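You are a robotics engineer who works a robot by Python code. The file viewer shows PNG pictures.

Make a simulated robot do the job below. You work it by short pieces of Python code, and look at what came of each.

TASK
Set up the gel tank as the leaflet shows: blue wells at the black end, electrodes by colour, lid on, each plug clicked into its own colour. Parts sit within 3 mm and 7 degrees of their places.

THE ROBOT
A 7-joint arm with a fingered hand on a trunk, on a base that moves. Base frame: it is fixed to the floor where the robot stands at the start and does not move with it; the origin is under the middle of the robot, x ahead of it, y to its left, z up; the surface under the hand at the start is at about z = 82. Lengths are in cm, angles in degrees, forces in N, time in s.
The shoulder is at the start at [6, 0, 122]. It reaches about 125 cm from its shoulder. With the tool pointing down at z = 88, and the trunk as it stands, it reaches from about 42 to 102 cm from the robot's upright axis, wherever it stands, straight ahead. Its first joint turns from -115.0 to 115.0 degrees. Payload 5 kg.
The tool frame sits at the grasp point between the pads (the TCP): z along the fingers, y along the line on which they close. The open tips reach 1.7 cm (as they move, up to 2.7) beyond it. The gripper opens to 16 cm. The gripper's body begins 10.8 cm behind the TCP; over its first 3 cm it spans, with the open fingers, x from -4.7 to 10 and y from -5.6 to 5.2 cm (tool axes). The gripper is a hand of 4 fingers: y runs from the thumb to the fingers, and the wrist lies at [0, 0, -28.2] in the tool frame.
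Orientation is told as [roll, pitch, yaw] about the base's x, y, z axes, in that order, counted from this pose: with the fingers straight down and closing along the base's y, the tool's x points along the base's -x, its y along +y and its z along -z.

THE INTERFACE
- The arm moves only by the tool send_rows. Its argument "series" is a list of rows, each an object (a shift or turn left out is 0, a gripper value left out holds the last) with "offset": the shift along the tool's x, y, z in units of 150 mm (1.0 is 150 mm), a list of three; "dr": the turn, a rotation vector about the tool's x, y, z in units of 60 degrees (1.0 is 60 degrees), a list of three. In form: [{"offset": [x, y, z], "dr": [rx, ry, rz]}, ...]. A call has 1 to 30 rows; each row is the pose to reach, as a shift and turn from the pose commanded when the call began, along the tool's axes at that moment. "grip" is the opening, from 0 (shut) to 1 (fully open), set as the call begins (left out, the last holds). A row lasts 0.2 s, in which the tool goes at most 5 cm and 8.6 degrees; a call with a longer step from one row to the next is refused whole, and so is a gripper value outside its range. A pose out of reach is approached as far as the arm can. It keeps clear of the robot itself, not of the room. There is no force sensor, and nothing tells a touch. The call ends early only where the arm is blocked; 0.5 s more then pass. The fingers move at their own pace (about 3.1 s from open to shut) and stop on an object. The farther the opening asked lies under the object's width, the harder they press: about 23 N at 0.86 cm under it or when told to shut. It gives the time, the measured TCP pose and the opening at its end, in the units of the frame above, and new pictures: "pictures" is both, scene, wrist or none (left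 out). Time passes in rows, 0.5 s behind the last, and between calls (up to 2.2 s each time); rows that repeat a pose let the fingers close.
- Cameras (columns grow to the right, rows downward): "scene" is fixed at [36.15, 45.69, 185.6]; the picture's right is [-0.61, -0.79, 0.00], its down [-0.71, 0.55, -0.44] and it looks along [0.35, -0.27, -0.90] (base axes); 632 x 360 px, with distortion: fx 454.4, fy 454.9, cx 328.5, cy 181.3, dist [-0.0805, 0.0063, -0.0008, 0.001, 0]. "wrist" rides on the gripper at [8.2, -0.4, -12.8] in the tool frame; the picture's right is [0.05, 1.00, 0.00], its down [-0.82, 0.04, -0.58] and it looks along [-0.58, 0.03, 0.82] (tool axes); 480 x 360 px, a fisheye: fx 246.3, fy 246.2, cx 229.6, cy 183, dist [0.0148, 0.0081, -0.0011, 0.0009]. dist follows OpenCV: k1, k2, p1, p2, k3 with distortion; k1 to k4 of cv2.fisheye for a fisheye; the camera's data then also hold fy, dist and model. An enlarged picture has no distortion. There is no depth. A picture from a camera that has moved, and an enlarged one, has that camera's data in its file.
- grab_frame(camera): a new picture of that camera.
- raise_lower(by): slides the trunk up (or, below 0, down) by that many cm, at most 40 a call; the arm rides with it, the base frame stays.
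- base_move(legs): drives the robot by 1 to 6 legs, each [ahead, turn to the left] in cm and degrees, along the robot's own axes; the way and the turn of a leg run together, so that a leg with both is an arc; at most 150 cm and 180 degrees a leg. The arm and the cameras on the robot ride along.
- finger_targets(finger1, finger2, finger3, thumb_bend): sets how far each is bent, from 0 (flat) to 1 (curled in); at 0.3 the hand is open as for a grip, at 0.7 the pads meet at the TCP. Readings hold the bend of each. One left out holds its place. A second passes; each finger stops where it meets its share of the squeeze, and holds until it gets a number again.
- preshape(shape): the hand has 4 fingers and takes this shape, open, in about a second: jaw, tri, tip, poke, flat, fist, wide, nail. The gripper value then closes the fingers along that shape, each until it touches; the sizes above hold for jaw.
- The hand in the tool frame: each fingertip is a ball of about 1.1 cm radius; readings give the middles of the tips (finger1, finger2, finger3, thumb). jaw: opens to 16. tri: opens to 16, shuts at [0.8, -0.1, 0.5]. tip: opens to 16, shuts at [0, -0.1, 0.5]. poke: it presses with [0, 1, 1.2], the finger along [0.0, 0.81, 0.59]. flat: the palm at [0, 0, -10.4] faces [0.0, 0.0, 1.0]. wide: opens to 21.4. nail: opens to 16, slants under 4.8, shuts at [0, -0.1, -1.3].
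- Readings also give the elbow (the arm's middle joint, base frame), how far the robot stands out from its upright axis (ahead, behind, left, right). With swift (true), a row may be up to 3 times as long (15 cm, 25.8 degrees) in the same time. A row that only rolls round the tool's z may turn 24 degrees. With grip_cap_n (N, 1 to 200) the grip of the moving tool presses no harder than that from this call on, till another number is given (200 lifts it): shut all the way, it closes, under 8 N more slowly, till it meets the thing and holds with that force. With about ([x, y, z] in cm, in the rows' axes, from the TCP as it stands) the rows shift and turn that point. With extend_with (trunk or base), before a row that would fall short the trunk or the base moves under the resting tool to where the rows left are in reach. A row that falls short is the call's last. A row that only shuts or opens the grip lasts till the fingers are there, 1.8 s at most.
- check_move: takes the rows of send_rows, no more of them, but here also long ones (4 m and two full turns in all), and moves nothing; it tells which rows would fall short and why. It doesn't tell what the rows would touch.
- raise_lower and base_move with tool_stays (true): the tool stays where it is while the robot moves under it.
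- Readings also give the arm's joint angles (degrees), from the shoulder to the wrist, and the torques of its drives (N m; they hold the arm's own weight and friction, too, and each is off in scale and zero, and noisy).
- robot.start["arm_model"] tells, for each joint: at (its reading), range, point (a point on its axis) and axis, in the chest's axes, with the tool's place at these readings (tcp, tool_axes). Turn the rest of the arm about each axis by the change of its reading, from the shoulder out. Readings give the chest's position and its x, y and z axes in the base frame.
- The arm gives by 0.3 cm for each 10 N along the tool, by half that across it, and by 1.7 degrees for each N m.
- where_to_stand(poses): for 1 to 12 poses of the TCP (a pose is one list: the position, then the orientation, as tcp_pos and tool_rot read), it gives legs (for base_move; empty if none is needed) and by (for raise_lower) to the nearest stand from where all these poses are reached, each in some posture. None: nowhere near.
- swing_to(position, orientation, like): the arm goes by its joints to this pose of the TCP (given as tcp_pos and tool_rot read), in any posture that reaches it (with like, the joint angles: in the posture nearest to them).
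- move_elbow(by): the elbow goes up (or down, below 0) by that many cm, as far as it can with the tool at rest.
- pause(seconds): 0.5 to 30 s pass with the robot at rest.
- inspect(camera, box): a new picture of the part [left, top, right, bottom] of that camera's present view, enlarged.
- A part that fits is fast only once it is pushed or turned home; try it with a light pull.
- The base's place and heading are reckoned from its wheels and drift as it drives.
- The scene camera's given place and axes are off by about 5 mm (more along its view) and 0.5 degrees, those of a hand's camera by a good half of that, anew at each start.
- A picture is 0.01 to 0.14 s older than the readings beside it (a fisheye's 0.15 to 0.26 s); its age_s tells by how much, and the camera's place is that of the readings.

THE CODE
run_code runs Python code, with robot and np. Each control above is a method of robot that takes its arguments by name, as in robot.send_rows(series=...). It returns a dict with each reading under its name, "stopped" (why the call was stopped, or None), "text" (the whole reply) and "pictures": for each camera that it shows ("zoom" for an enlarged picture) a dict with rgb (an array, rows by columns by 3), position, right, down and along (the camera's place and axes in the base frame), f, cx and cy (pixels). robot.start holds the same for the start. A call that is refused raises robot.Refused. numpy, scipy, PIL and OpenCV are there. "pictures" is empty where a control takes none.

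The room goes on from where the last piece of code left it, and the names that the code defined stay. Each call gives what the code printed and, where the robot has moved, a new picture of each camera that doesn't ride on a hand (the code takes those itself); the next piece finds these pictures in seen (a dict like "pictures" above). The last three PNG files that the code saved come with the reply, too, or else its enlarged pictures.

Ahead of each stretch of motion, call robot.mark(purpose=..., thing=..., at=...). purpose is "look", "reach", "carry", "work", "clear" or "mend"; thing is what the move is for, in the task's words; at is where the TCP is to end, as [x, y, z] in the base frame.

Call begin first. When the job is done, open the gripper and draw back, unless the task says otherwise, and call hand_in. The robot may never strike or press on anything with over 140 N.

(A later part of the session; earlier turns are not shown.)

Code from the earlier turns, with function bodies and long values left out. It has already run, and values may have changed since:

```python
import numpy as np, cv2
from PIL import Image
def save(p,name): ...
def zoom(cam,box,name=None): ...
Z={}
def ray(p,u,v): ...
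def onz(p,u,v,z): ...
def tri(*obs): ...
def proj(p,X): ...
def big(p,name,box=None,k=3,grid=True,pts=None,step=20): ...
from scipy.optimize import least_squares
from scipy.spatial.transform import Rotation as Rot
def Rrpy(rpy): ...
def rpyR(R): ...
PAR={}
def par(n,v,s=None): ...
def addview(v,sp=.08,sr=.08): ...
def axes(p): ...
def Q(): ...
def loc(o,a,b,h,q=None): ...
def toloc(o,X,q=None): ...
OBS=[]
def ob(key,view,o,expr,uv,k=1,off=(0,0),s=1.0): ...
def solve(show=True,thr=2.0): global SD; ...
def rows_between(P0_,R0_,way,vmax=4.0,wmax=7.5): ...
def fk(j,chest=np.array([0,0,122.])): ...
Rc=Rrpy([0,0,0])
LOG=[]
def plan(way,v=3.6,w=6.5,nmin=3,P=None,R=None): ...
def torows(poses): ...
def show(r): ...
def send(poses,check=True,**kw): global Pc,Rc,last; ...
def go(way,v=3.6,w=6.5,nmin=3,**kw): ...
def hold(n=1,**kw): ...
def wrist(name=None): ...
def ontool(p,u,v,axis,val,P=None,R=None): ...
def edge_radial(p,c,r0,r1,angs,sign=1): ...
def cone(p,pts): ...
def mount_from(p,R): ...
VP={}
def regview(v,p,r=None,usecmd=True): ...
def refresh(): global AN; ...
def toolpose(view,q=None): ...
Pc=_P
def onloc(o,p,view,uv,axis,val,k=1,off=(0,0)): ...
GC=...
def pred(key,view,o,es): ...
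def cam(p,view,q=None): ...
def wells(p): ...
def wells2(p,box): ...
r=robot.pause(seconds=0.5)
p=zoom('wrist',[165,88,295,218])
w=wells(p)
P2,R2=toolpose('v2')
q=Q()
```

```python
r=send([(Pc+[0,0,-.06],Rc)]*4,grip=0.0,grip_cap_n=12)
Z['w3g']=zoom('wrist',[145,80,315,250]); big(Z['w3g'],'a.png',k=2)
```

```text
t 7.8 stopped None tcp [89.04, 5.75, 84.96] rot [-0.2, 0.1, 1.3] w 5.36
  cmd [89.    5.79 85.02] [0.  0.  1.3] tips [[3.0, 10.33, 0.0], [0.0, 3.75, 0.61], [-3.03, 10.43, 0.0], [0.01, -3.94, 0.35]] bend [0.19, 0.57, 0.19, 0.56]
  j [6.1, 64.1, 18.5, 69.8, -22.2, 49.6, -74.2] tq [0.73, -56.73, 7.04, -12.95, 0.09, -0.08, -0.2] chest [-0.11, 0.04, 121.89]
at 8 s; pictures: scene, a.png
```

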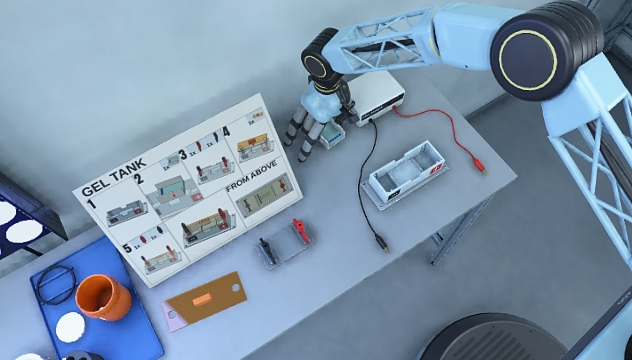

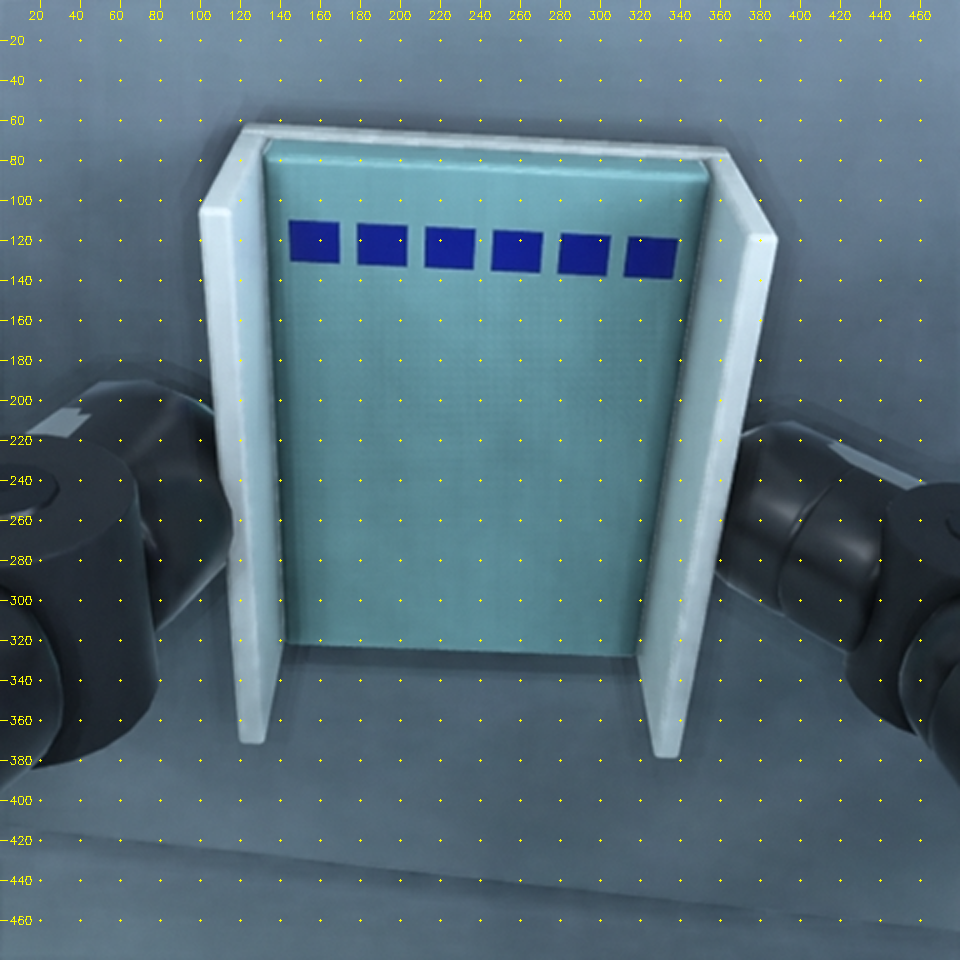

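```python
q=Q(); Rt=Rrpy([0,0,q['Tyaw']-90]); hov=loc('T',0,0,9.4)
robot.mark(purpose='carry',thing='gel tray',at=hov.tolist())
r=go([(Pc+[0,0,3],Rc),(Pc+[-1.5,0,8.5],Rrpy([0,0,-8])),([76,1,95],Rrpy([0,0,-55])),(hov+[0.5,0,1.8],Rrpy([0,0,-90])),(hov,Rt)],v=3.0,w=6.5)
last=robot.pause(seconds=0.5)
Z['w4']=wrist('a.png'); regview('v4',Z['w4'])
```

```text
t 12.1 stopped None tcp [66.92, -2.29, 91.34] rot [-0.2, -0.2, -94.3] w 5.33
  cmd [66.95 -2.24 91.37] [  0.    0.  -94.5] tips [[3.06, 9.54, 0.49], [0.0, 3.75, 0.61], [-3.07, 9.54, 0.44], [0.01, -3.94, 0.35]] bend [0.27, 0.57, 0.27, 0.56]
  j [-0.1, 39.5, -2.7, 111.6, 3.3, 29.1, -0.6] tq [0.03, -43.28, 1.27, -9.48, -0.12, -0.34, -0.14] chest [-0.1, 0.05, 121.89]
at 13 s; pictures: scene, a.png
```

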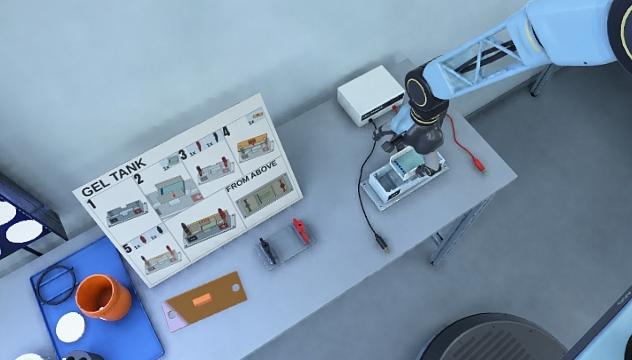

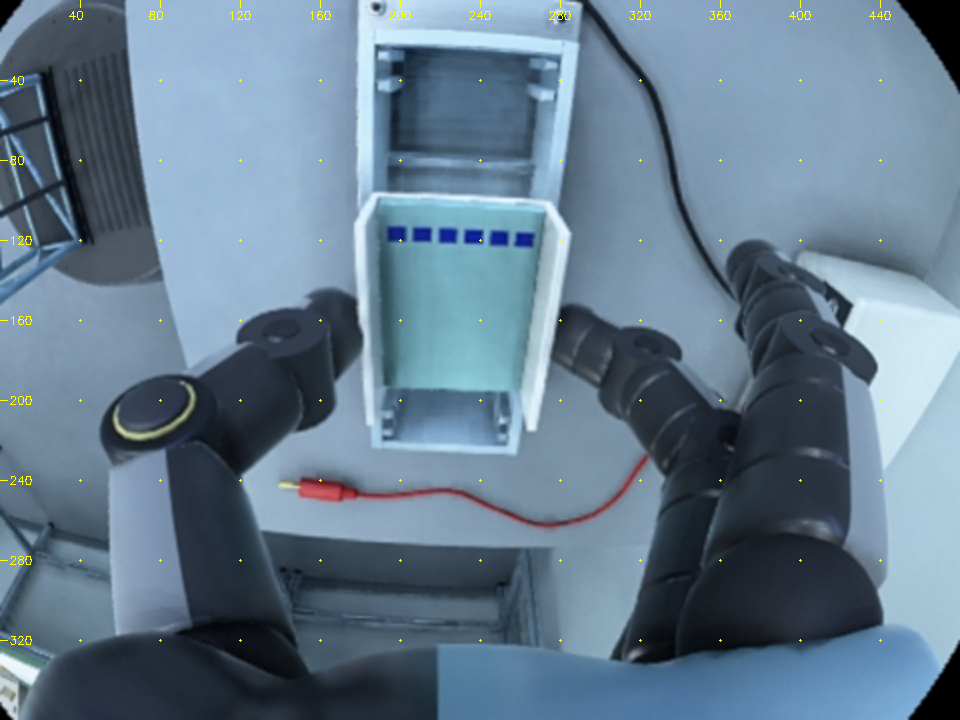

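```python
Z['w4b']=zoom('wrist',[172,0,298,110]); Z['w4r']=zoom('wrist',[170,165,285,245]); Z['w4g']=zoom('wrist',[165,88,295,218])
eb=['La,-Lb,H','La,Lb,H','La-t,-Lb+t,H','La-t,Lb-t,H','sa,-sb,hs','sa,sb,hs']; er=['-La,-Lb,H','-La,Lb,H','-La+t,-Lb+t,H','-La+t,Lb-t,H']
a=pred('w4b','v4','T',eb); b=pred('w4r','v4','T',er); print(a*2+.5,b*2+.5)
big(Z['w4b'],'a.png',k=2,pts=a); big(Z['w4r'],'b.png',k=2,pts=b); big(Z['w4g'],'c.png',k=2)
```

```text
[[ 92.51 169.89]
 [890.22 229.31]
 [153.3  246.79]
 [822.43 295.63]
 [144.39  61.75]
 [834.55 114.77]] [[157.07 628.77]
 [744.56 654.39]
 [198.14 600.05]
 [707.97 622.54]]
at 13 s; pictures: a.png, b.png, c.png
```

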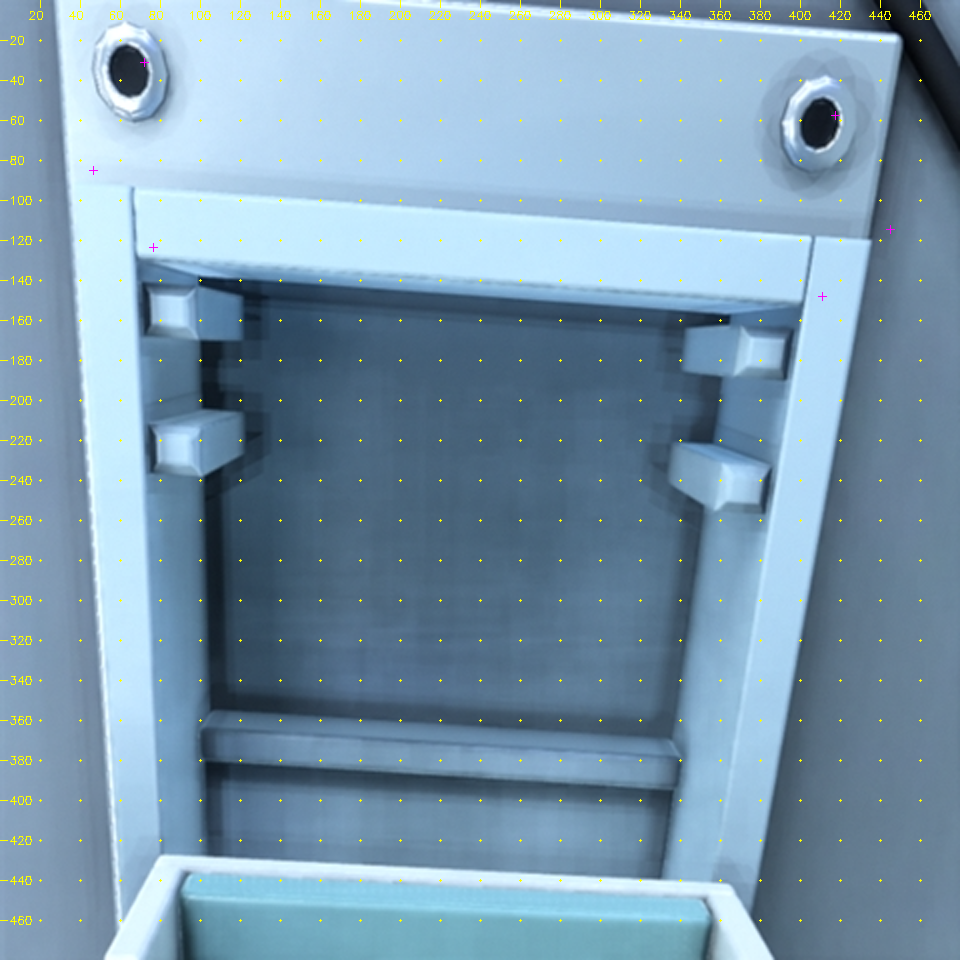

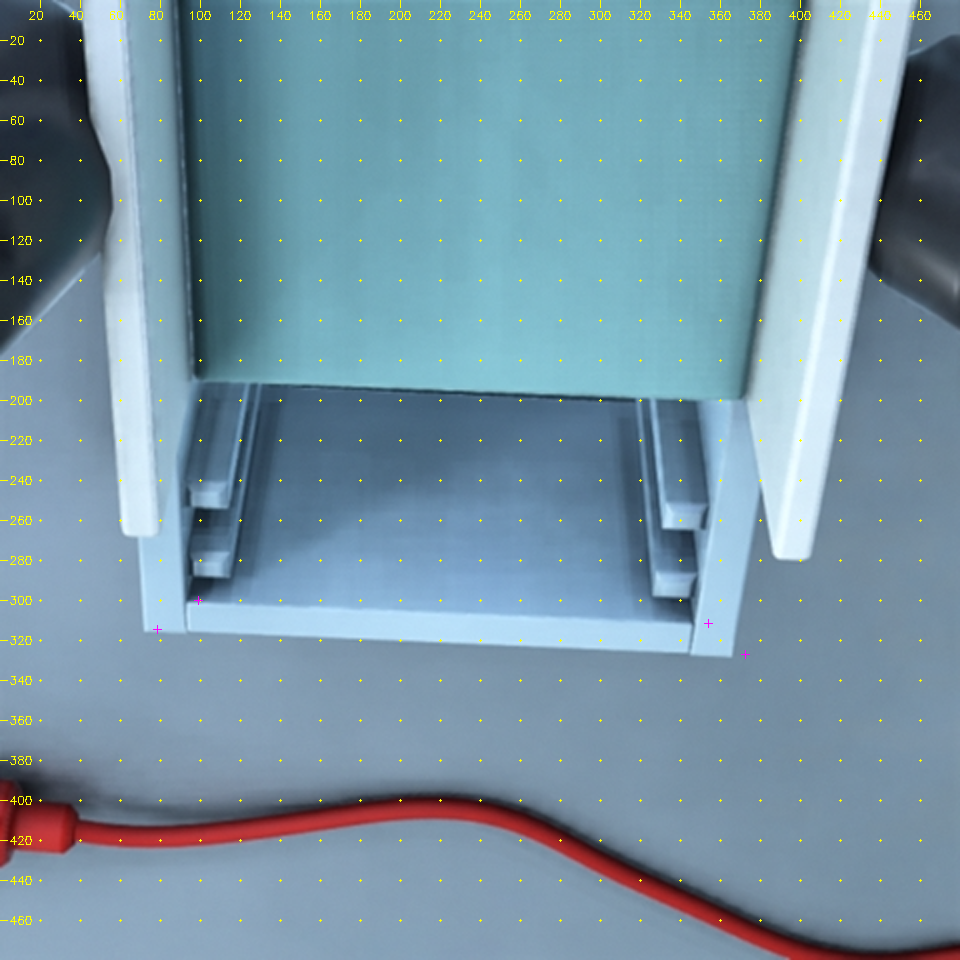

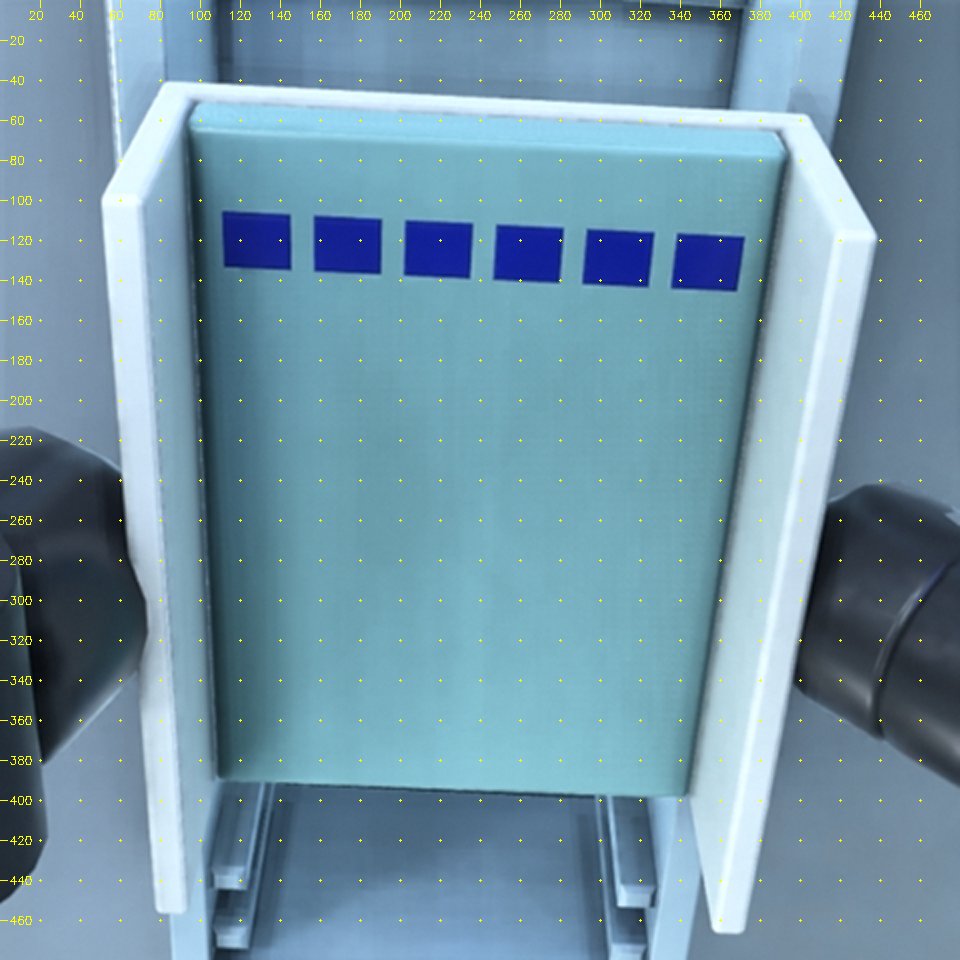

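```python
k=dict(k=2)
for e,uv in [('sa,-sb,hs',(129,71)),('sa,sb,hs',(819,122)),('La,-Lb+t,H',(133,187)),('La,Lb-t,H',(814,237)),('La,Lb,H',(871,240)),('La-t,-Lb+t,H',(136,257)),('La-t,Lb-t,H',(803,303)),('Ba,Bb,hb',(903,35)),('ra+rw,-Lb+t,hr',(203,728)),('ra+rw,Lb-t,hr',(680,756)),('ra,-Lb+t,hr',(203,757)),('ra,Lb-t,hr',(676,789))]: ob('w4b','v4','T',e,uv,**k)
for e,uv in zip(er,[(144,631),(732,657),(187,602),(694,623)]): ob('w4r','v4','T',e,uv,**k)
solve()
q=Q()
for v in VP: print(v,np.array([q[f'{v}{a}{i}'] for a in 'tr' for i in range(3)]))
def fit6(c,pts,uvs,x0,Rb,sig=None,prior=None):
    """pose (t, rotvec deg after Rb) of a rigid point set seen by camera c"""
    pts=np.array(pts,float);uvs=np.array(uvs,float); sig=np.ones(len(pts)) if sig is None else np.array(sig)
    def f(x):
        R=Rot.from_rotvec(np.radians(x[3:])).as_matrix()@Rb
        r=((proj(c,pts@R.T+x[:3])-uvs)/sig[:,None]).ravel()
        return r if prior is None else np.r_[r,(x-x0)/prior]
    r=least_squares(f,x0); print('fit rms',np.sqrt((r.fun**2).mean()).round(2),'sd',np.sqrt(np.diag(np.linalg.inv(r.jac.T@r.jac))))
    return r.x[:3],Rot.from_rotvec(np.radians(r.x[3:])).as_matrix()@Rb,r.x[3:]
def h2(uv,k=2,off=(0,0)): return (np.array(uv,float)+.5)/k-.5+np.array(off)
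# tray points as (b,a,h) in a right-handed frame
def gp(e): a,b,h=eval(e,{},q); return [b,a,h]
w=wells(Z['w4g'])
pts=[gp(e) for e in GC]+[gp(f'{i-2.5}*wp,wb,wh') for i in range(6)]
uvs=list(h2([(877,231),(837,229),(743,933),(712,932),(101,194),(141,195),(156,913),(186,914),(809,116),(161,82)]))+list(w[:,:2])
t,Rr,rv=fit6(cam(Z['w4g'],'v4'),pts,uvs,np.r_[Pc-[0,0,3.1],0,0,0],Rot.from_euler('z',q['Tyaw']-90,degrees=True).as_matrix(),[1.5]*10+[.4]*6)
P4,R4=toolpose('v4'); print('tray bottom centre in tank frame',toloc('T',t),'rot err',rv,'tool',toloc('T',P4),rpyR(R4),'in tool',R4.T@(t-P4))
```

```text
rms 0.59
   wtL T n,Lb-t,Hn [ 1.99 -0.37]
   wtR T ra,Lb-t,hr [-2.06 -0.5 ]
   wtR T ra+rw,Lb-t,hr [-2.37 -0.08]
   tank T n,-Lb,Hn [-2.41 -0.18]
St0=-0.13(0.33) Sr0=0.25(0.16) St1=-0.55(0.33) Sr1=-0.04(0.16) St2=0.46(0.26) Sr2=0.07(0.12) Wt0=-0.00(0.04) Wr0=0.02(0.09) Wt1=0.02(0.06) Wr1=0.02(0.10) Wt2=0.29(0.10) Wr2=-0.09(0.12) Tx=66.84(0.04) Ty=-2.22(0.04) Tyaw=-4.49(0.13) La=8.97(0.02) Lb=3.48(0.01) H=5.12(0.06) t=0.50(0.01) n=1.59(0.01) Hn=3.40(0.07) Ba=10.93(0.03) Bb=4.45(0.02) sa=10.17(0.03) sb=3.68(0.01) hs=0.75(0.07) ra=3.66(0.02) rw=0.35(0.02) hr=2.04(0.07) hb=0.50(0.07) Gx=88.87(0.06) Gy=5.80(0.05) Gyaw=1.36(0.14) Ga=2.91(0.01) Gb=3.59(0.01) Gh=3.06(0.03) gt=0.30(0.01) z0=82.05(0.13) Wf=-0.02(0.18) wp=0.80(0.00) wb=-2.53(0.01) wh=1.02(0.03)
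v1 [-0.05  0.01 -0.07  0.01  0.   -0.  ]
v0 [-0.02 -0.    0.   -0.01  0.03  0.03]
v2 [-0.   -0.   -0.    0.   -0.   -0.01]
v4 [ 0.02  0.    0.02 -0.02  0.   -0.01]
fit rms 0.32 sd [0.01 0.01 0.02 0.22 0.29 0.12]
tray bottom centre in tank frame [0.11 0.09 6.33] rot err [-0.18  0.47  0.34] tool [-0.04  0.16  9.3 ] [ -0.19  -0.2  -94.27] in tool [ 0.17 -0.06  2.97]
at 13 s; pictures: none, as the robot has not moved
```

```python
tray_t=R4.T@(t-P4); tray_R=R4.T@Rr
Rn=Rot.from_rotvec(np.radians([0.1,-0.3,-0.3])).as_matrix()@Rc
tg=Pc+(loc('T',0,0,5.35)-t)-(Rn-Rc)@tray_t
robot.mark(purpose='carry',thing='gel tray',at=(tg-[0,0,3.3]).tolist())
r=go([(tg,Rn)],v=1.0)
last=robot.pause(seconds=0.5)
Z['w5b']=zoom('wrist',[168,0,302,118]); regview('v5',Z['w5b']); Z['w5r']=zoom('wrist',[170,175,285,255]); Z['w5g']=zoom('wrist',[165,88,295,218])
eb=['La,-Lb+t,H','La,Lb-t,H','La,Lb,H','La-t,-Lb+t,H','La-t,Lb-t,H','sa,-sb,hs','sa,sb,hs']
a=pred('w5b','v5','T',eb); b=pred('w5r','v5','T',er); print(a*2+.5,b*2+.5); print(wells(Z['w5g'])-wells(Z['w4g']))
big(Z['w5b'],'a.png',k=2,pts=a); big(Z['w5r'],'b.png',k=2,pts=b)
```

```text
t 13.6 stopped None tcp [66.82, -2.39, 90.45] rot [0.1, 0.3, -94.9] w 5.33
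  cmd [66.84 -2.35 90.39] [  0.29   0.12 -94.8 ] tips [[3.06, 9.54, 0.49], [0.0, 3.75, 0.61], [-3.07, 9.54, 0.44], [0.01, -3.94, 0.35]] bend [0.27, 0.57, 0.27, 0.56]
  j [0.5, 40.2, -2.3, 112.0, 3.8, 27.7, -0.9] tq [0.29, -41.96, 1.69, -9.3, 0.06, -0.35, -0.18] chest [-0.12, 0.04, 121.89]
[[141.83 167.16]
 [819.3  208.41]
 [875.06 211.81]
 [145.95 239.24]
 [808.16 278.61]
 [138.35  62.  ]
 [815.4  104.64]] [[155.06 608.4 ]
 [759.06 627.84]
 [196.88 578.92]
 [721.01 596.02]]
[[ 0.06 -0.04 -2.  ]
 [ 0.   -0.04  3.  ]
 [-0.05  0.04 -5.  ]
 [-0.05 -0.02 -2.  ]
 [-0.05 -0.02  1.  ]
 [-0.08 -0.01 -1.  ]]
at 14 s; pictures: scene, a.png, b.png
```

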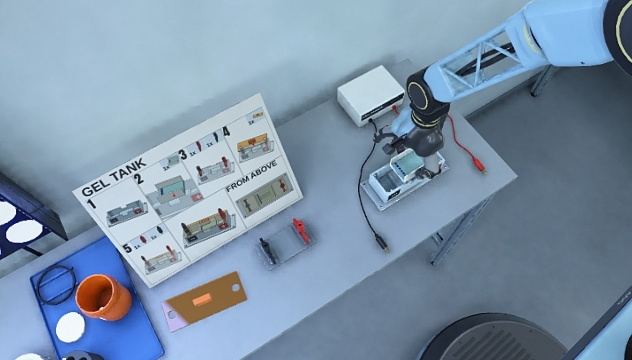

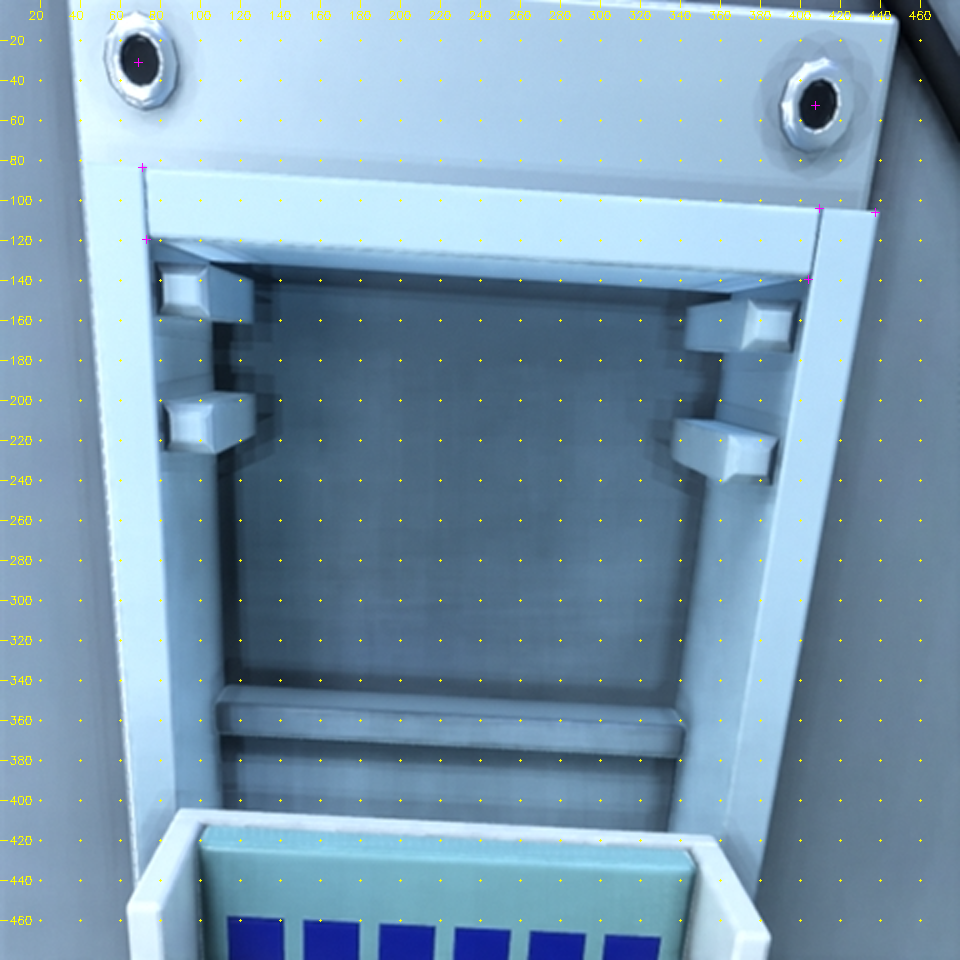

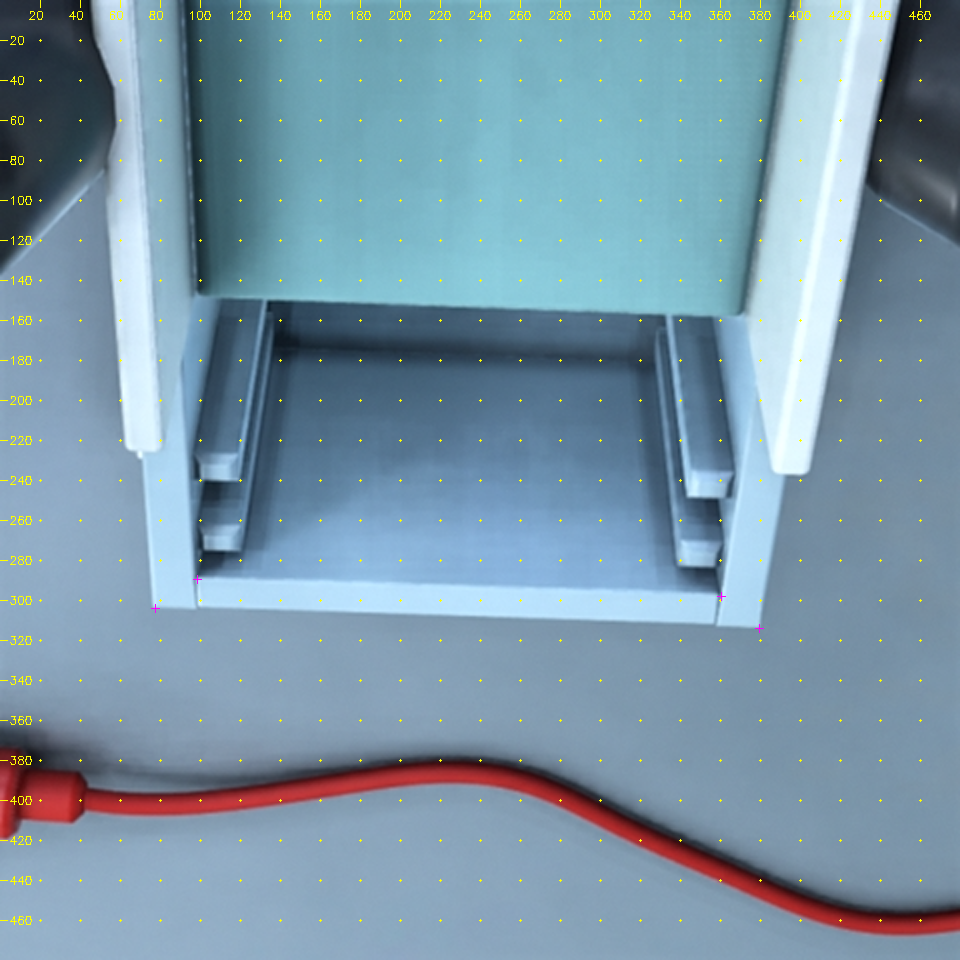

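```python
k=dict(k=2)
for e,uv in zip(eb,[(143,169),(821,209),(876,212),(148,238),(811,276),(140,60),(818,102)]): ob('w5b','v5','T',e,uv,**k)
for e,uv in zip(er,[(155,607),(760,628),(196,577),(721,594)]): ob('w5r','v5','T',e,uv,**k)
solve(False); q=Q()
P5,R5=toolpose('v5'); t=P5+R5@tray_t
print(toloc('T',t),np.degrees(Rot.from_matrix(R5@tray_R@Rot.from_euler('z',q['Tyaw']-90,degrees=True).as_matrix().T).as_rotvec()))
for a in(-1,1):
  for b in (-1,1): print(toloc('T',t+R5@tray_R@np.array([a*q['Gb'],b*q['Ga'],0])))
bi=q['Lb']-q['t']
print('black slot')
for uv,sg in [((160,262),-1),((162,316),-1),((166,402),-1),((168,451),-1),((797,300),1),((792,351),1),((779,437),1),((772,484),1)]: print(onloc('T',Z['w5b'],'v5',uv,1,sg*bi,2),onloc('T',Z['w5b'],'v5',uv,2,4.7,2))
print('tops')
for uv in [(173,275),(201,276),(173,304),(201,305),(174,404),(202,405),(174,437),(202,438),(760,311),(789,313),(758,339),(787,341)]: print(onloc('T',Z['w5b'],'v5',uv,2,4.9,2))
print('red')
for uv in [(201,465),(235,466),(203,478),(238,480),(204,536),(239,537),(206,549),(240,550),(692,484),(726,485),(690,496),(683,554),(716,556),(680,565)]: print(onloc('T',Z['w5r'],'v5',uv,2,4.9,2))
```

```text
rms 0.58
   wtR T ra,Lb-t,hr [-2.12 -0.5 ]
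   wtR T ra+rw,Lb-t,hr [-2.43 -0.07]
   tank T n,-Lb,Hn [-2.43 -0.16]
[ 0.03 -0.06  5.38] [ 0.25  0.19 -0.23]
[ 3.63 -2.96  5.41]
[3.61 2.86 5.39]
[-3.54 -2.99  5.38]
[-3.56  2.83  5.36]
black slot
[ 8.33 -2.98  4.48] [ 8.32 -2.95  4.7 ]
[ 7.92 -2.98  4.53] [ 7.91 -2.95  4.7 ]
[ 7.23 -2.98  4.57] [ 7.24 -2.96  4.7 ]
[ 6.83 -2.98  4.6 ] [ 6.84 -2.96  4.7 ]
[8.32 2.98 4.7 ] [8.32 2.98 4.7 ]
[7.93 2.98 4.84] [7.93 3.01 4.7 ]
[7.24 2.98 4.87] [7.24 3.01 4.7 ]
[6.85 2.98 4.88] [6.84 3.02 4.7 ]
tops
[ 8.22 -2.8   4.9 ]
[ 8.23 -2.55  4.9 ]
[ 8.01 -2.81  4.9 ]
[ 8.01 -2.56  4.9 ]
[ 7.23 -2.85  4.9 ]
[ 7.24 -2.58  4.9 ]
[ 6.97 -2.87  4.9 ]
[ 6.97 -2.6   4.9 ]
[8.22 2.61 4.9 ]
[8.21 2.88 4.9 ]
[8.   2.63 4.9 ]
[8.   2.91 4.9 ]
red
[-6.96 -2.9   4.9 ]
[-6.96 -2.53  4.9 ]
[-7.15 -2.89  4.9 ]
[-7.16 -2.51  4.9 ]
[-8.03 -2.91  4.9 ]
[-8.03 -2.52  4.9 ]
[-8.24 -2.9   4.9 ]
[-8.24 -2.51  4.9 ]
[-6.99  2.5   4.9 ]
[-6.98  2.88  4.9 ]
[-7.17  2.5   4.9 ]
[-8.06  2.51  4.9 ]
[-8.08  2.89  4.9 ]
[-8.24  2.5   4.9 ]
at 14 s; pictures: none, as the robot has not moved
```

```python
Rn=Rot.from_rotvec(np.radians([-0.1,-0.1,0.2])).as_matrix()@Rc
d=(loc('T',0,0,5.3)-t)-(Rn-Rc)@tray_t
tg=Pc+d
poses=[(tg,Rn),(tg-[0,0,.15],Rn)]+[(tg-[0,0,z],Rn) for z in (.45,.9,1.5,2.1,2.6,2.95,3.15,3.25)]
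r=send(poses)
last=robot.pause(seconds=0.5)
Z['w6']=wrist(); regview('v6',Z['w6']); Z['w6b']=zoom('wrist',[160,0,310,150]); Z['w6g']=zoom('wrist',[165,88,295,218]); Z['w6a']=zoom('wrist',[130,70,330,270])
print(wells(Z['w6g'])-wells(Z['w4g']))
big(Z['w6b'],'a.png',k=2,pts=pred('w6b','v6','T',eb)); big(Z['w6a'],'b.png',k=2)
```

```text
t 16.5 stopped None tcp [66.87, -2.36, 86.96] rot [0.5, 0.0, -94.9] w 4.09
  cmd [66.89 -2.39 87.06] [  0.4    0.03 -94.6 ] tips [[3.06, 9.54, 0.49], [0.04, 2.68, 0.4], [-3.07, 9.54, 0.44], [0.05, -3.23, 0.34]] bend [0.27, 0.63, 0.27, 0.59]
  j [0.4, 43.5, -2.3, 111.8, 3.8, 24.3, -0.7] tq [0.33, -43.73, 1.58, -9.41, -0.05, -0.39, -0.19] chest [-0.11, 0.04, 121.89]
[[  59.06   46.81  -13.  ]
 [  55.22   57.     79.  ]
 [  54.03   68.18  171.  ]
 [  55.22   79.81  275.  ]
 [  59.45   92.25  382.  ]
 [  54.11  100.05 -451.  ]]
at 17 s; pictures: scene, a.png, b.png
```

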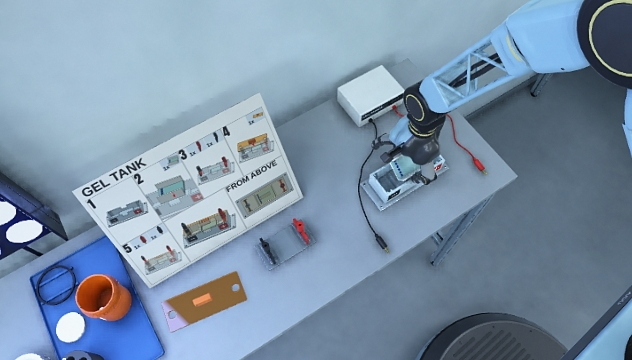

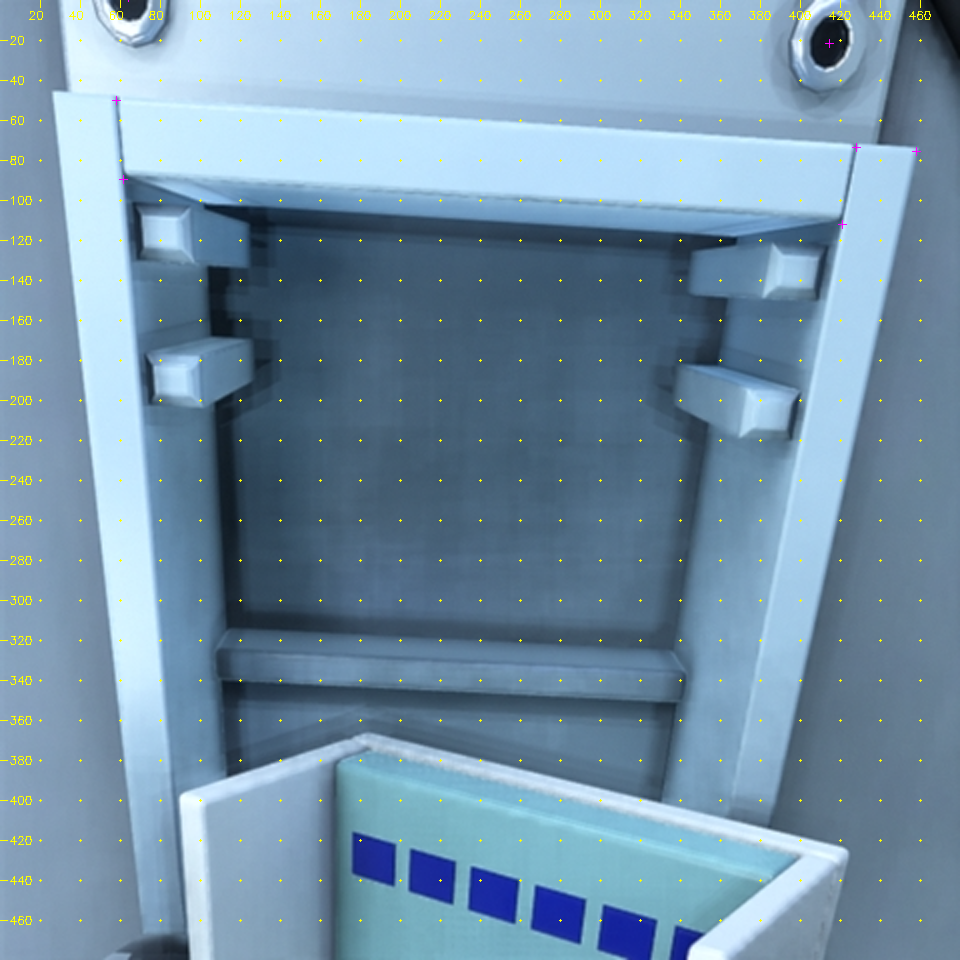

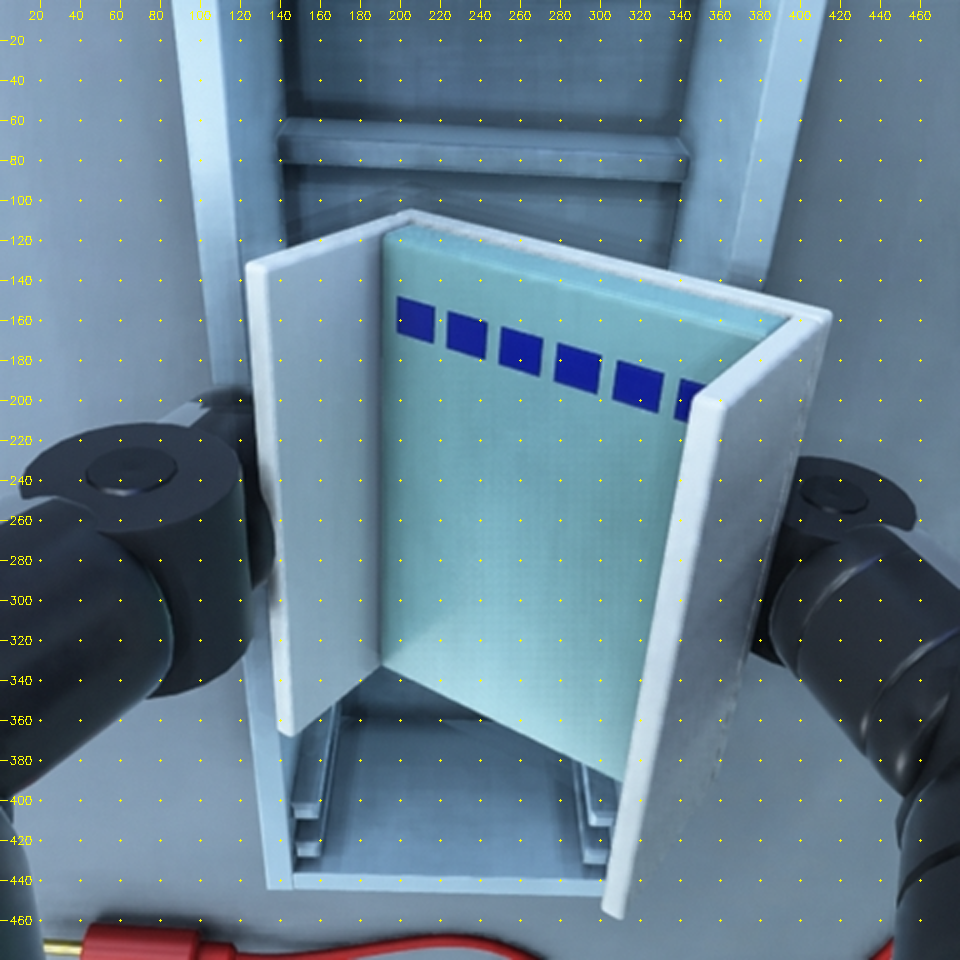

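```python
Z['s6']=zoom('scene',[370,135,455,205]); big(Z['s6'],'a.png',[80,0,560,357],k=2.2)
q=Q(); w=wells(Z['w6g'])
k=dict(k=2)
c6=cam(Z['w6a'],'v6')
w=wells(Z['w6a']); print(w)
es=['-Ga,-Gb,Gh','-Ga+gt,-Gb,Gh','-Ga,Gb,Gh','-Ga+gt,Gb,Gh','Ga,-Gb,Gh','Ga-gt,-Gb,Gh','Ga,Gb,Gh','Ga-gt,Gb,Gh','-Ga,-Gb,0','Ga,-Gb,0']
uvs=list(h2([(245,262),(266,268),(278,730),(293,738),(724,402),(692,394),(624,921),(602,910),(411,208),(833,313)]))+list(w[:5,:2])
pts=[gp(e) for e in es]+[gp(f'{i-2.5}*wp,wb,wh') for i in range(5)]
Rb=Rot.from_euler('z',q['Tyaw']-90,degrees=True).as_matrix()
t6,Rr6,rv=fit6(c6,pts,uvs,np.r_[Pc-[0,0,1.5],0,-30,0],Rb,[1.5]*10+[.4]*5)
print(toloc('T',t6),rv)
for e in ['-Ga,-Gb,0','-Ga,Gb,0','Ga,-Gb,0','Ga,Gb,0','-Ga,0,Gh','Ga,0,Gh']: print(e,toloc('T',t6+Rr6@gp(e)))
P6,R6=toolpose('v6')
for i in (1,3): print('tip',toloc('T',P6+R6@np.array(last['fingertips'][i])))
```

```text
[[207.52 159.44 332.  ]
 [232.76 166.94 388.  ]
 [259.8  175.22 426.  ]
 [288.28 183.65 463.  ]
 [318.47 192.72 498.  ]
 [342.49 198.73 169.  ]]
fit rms 0.43 sd [0.01 0.02 0.03 0.25 0.27 0.17]
[0.03 1.35 5.22] [ -4.73 -34.08   0.52]
-Ga,-Gb,0 [ 3.56 -1.04  3.45]
-Ga,Gb,0 [-3.61 -1.05  3.71]
Ga,-Gb,0 [3.67 3.76 6.74]
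Ga,Gb,0 [-3.5   3.75  7.  ]
-Ga,0,Gh [ 0.07 -2.77  6.11]
Ga,0,Gh [0.18 2.03 9.39]
tip [-0.09  2.72  4.56]
tip [-0.05 -3.19  4.57]
at 17 s; pictures: a.png
```

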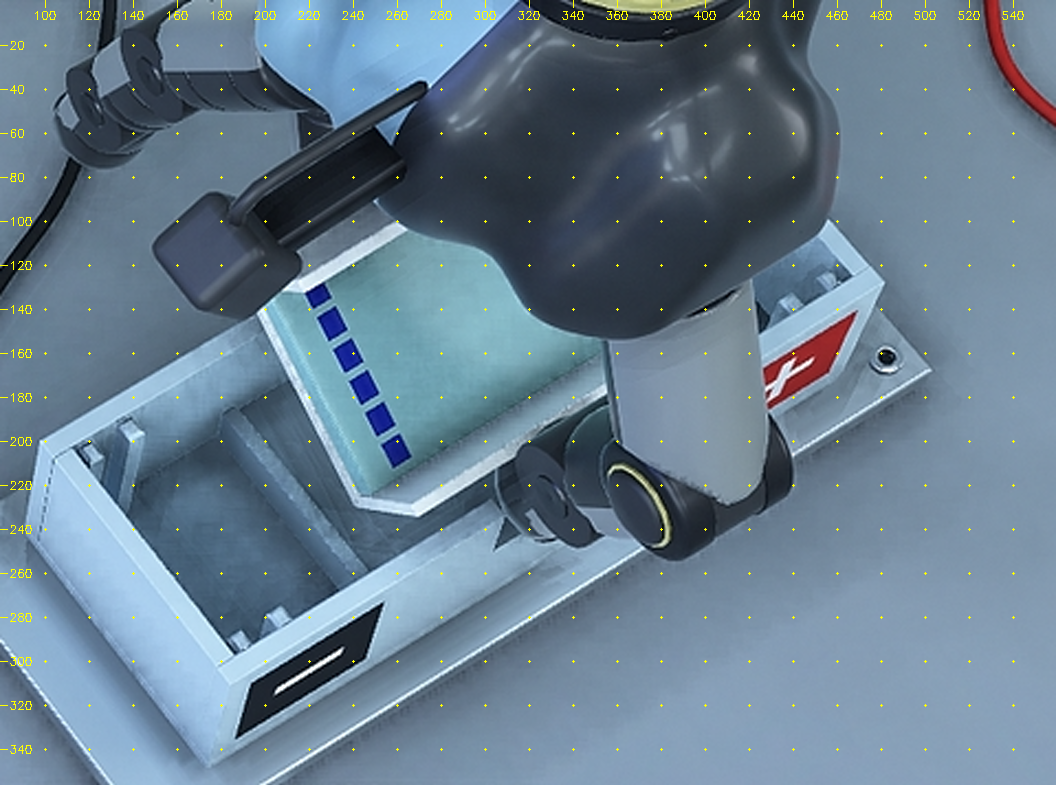

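```python
q=Q()
pp=pred('w5b','v5','T',[f'{a},{s}*(Lb-t),H' for a in (5,4.5,4,3.6) for s in (-1,1)])
P5,R5=toolpose('v5'); c5=cam(Z['w5b'],'v5')
pt=proj(c5,np.array([P5+R5@(tray_t+tray_R@gp(e)) for e in ['Ga,-Gb,0','-Ga,-Gb,0','Ga,-Gb,Gh','-Ga,-Gb,Gh']]))
im=Z['w5b']; big(im,'a.png',[55,370,135,470],k=8,pts=np.r_[pp,pt],step=10); big(im,'b.png',[320,380,400,480],k=8,pts=np.r_[pp,pt],step=10)
S0=cam(robot.start['pictures']['scene'],'S')
def ortho(c,x0,x1,y0,y1,z,k=20):
    xs=np.arange(x1,x0,-1/k); ys=np.arange(y1,y0,-1/k); X,Y=np.meshgrid(xs,ys,indexing='ij')
    uv=proj(c,np.stack([X.ravel(),Y.ravel(),np.full(X.size,z)],1)).reshape(*X.shape,2).astype(np.float32)
    im=cv2.remap(c['rgb'].astype(np.uint8),uv[...,0],uv[...,1],cv2.INTER_CUBIC)
    for x in range(int(np.ceil(x0/5))*5,int(x1),5):
        for y in range(int(np.ceil(y0/5))*5,int(y1),5):
            cv2.circle(im,(int((y1-y)*k),int((x1-x)*k)),1,(255,255,0),-1)
        cv2.putText(im,str(x),(2,int((x1-x)*k)+4),0,.4,(255,255,0),1)
    for y in range(int(np.ceil(y0/5))*5,int(y1),5): cv2.putText(im,str(y),(int((y1-y)*k)-8,12),0,.4,(255,255,0),1)
    return im
Image.fromarray(ortho(S0,45,102,-28,70,82,10)).save('c.png')
```

```text
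at 17 s; pictures: a.png, b.png, c.png
```

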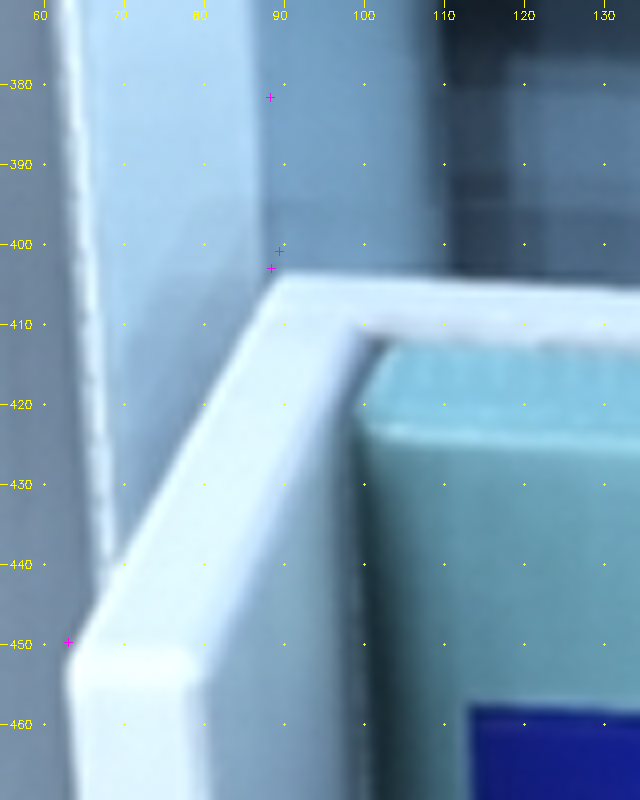

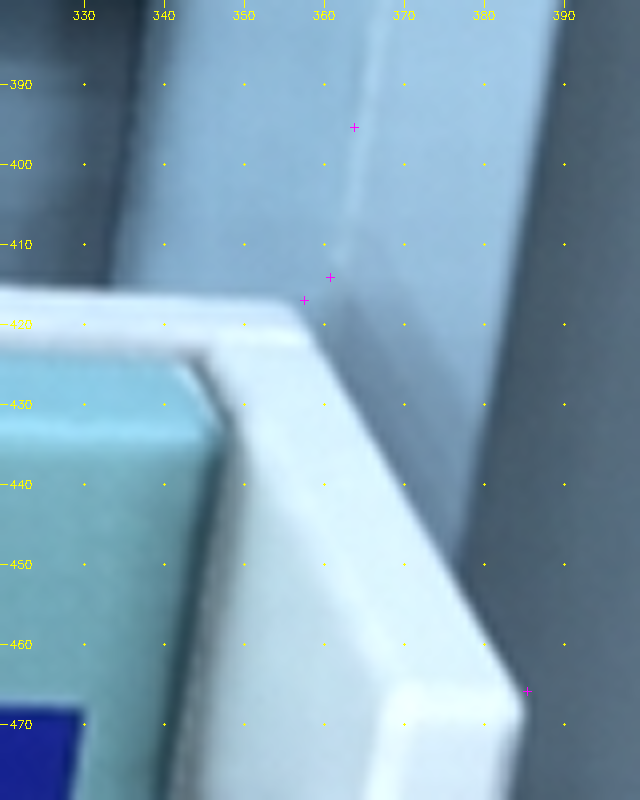

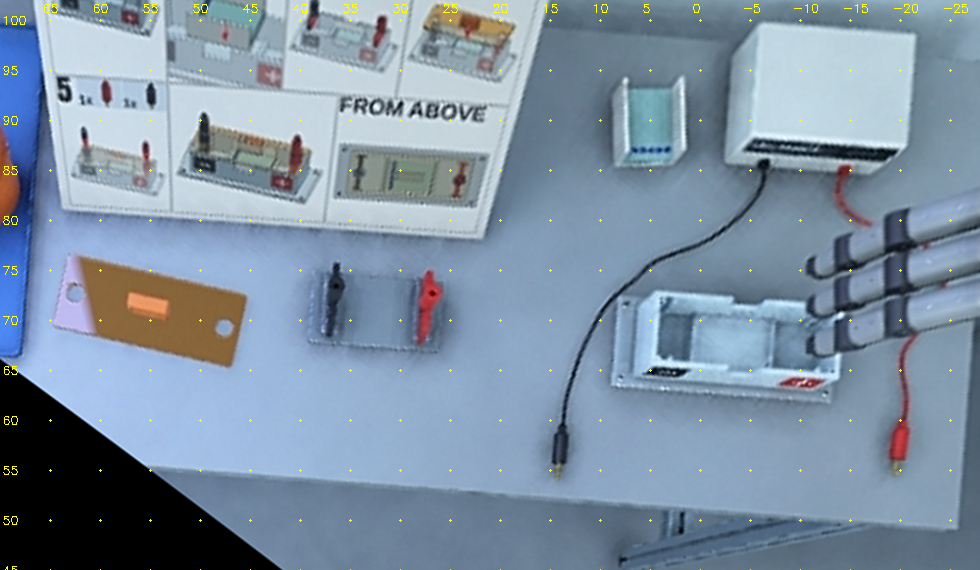

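```python
dn=np.array([79.5,10.0,83.72])
robot.mark(purpose='mend',thing='gel tray',at=dn.tolist())
Rn=Rrpy([0,0,-94.5])
r=go([(Pc+[0,0,3.5],Rc),(Pc+[4,3.5,5],Rn),(dn+[-0.5,-0.5,5],Rn),(dn+[0,0,1.5],Rn),(dn,Rn)],v=2.0)
Z['w7']=wrist('a.png')
```

```text
t 20.5 stopped None tcp [79.44, 9.94, 83.87] rot [0.2, 0.3, -94.3] w 4.07
  cmd [79.5  10.   83.72] [  0.    0.  -94.5] tips [[3.06, 9.54, 0.49], [0.04, 2.68, 0.4], [-3.07, 9.54, 0.44], [0.05, -3.23, 0.34]] bend [0.27, 0.63, 0.27, 0.6]
  j [-9.5, 55.5, -2.7, 88.6, 4.2, 35.8, 8.8] tq [-0.78, -50.83, 1.54, -11.32, 0.04, -0.4, -0.16] chest [-0.12, 0.04, 121.9]
at 21 s; pictures: scene, a.png
```

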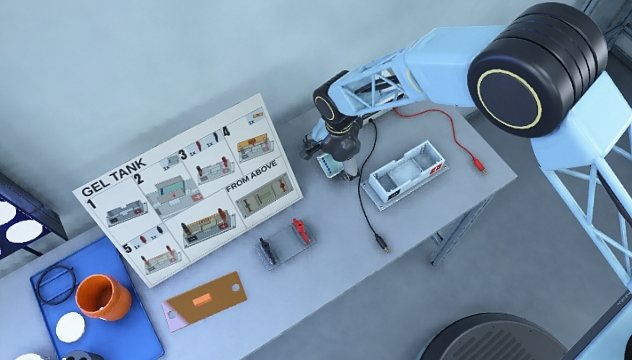

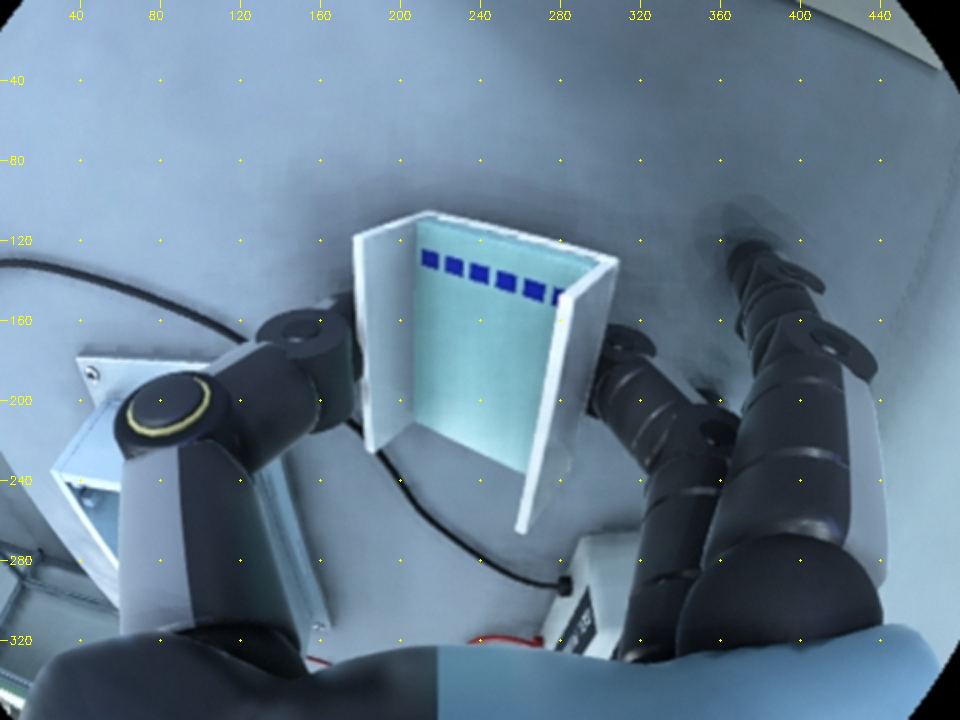

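```python
r=send([(Pc+[0.08*i,0,0.015*i],Rc) for i in range(1,9)],grip=9.6/16,grip_cap_n=200)
last=robot.pause(seconds=0.5)
Z['w8']=wrist('a.png'); regview('v8',Z['w8'])
Z['w8g']=zoom('wrist',[170,80,330,240]); big(Z['w8g'],'b.png',k=2); print(wells(Z['w8g']))
```

```text
t 24.0 stopped None tcp [80.26, 9.98, 83.89] rot [0.3, 0.3, -94.3] w 9.68
  cmd [80.14 10.   83.84] [  0.    0.  -94.5] tips [[2.97, 12.45, -1.41], [-0.08, 5.81, 0.63], [-3.05, 12.44, -1.4], [-0.03, -6.27, 0.33]] bend [0.01, 0.46, 0.01, 0.46]
  j [-9.3, 55.9, -2.7, 87.5, 4.2, 36.4, 8.7] tq [1.1, -51.99, 1.25, -11.17, -0.03, -0.24, -0.19] chest [-0.11, 0.04, 121.89]
[[ 89.7  147.   626.  ]
 [127.59 148.65 651.  ]
 [165.89 150.27 664.  ]
 [203.84 151.79 659.  ]
 [241.87 153.34 651.  ]
 [279.5  155.02 635.  ]]
at 25 s; pictures: scene, a.png, b.png
```

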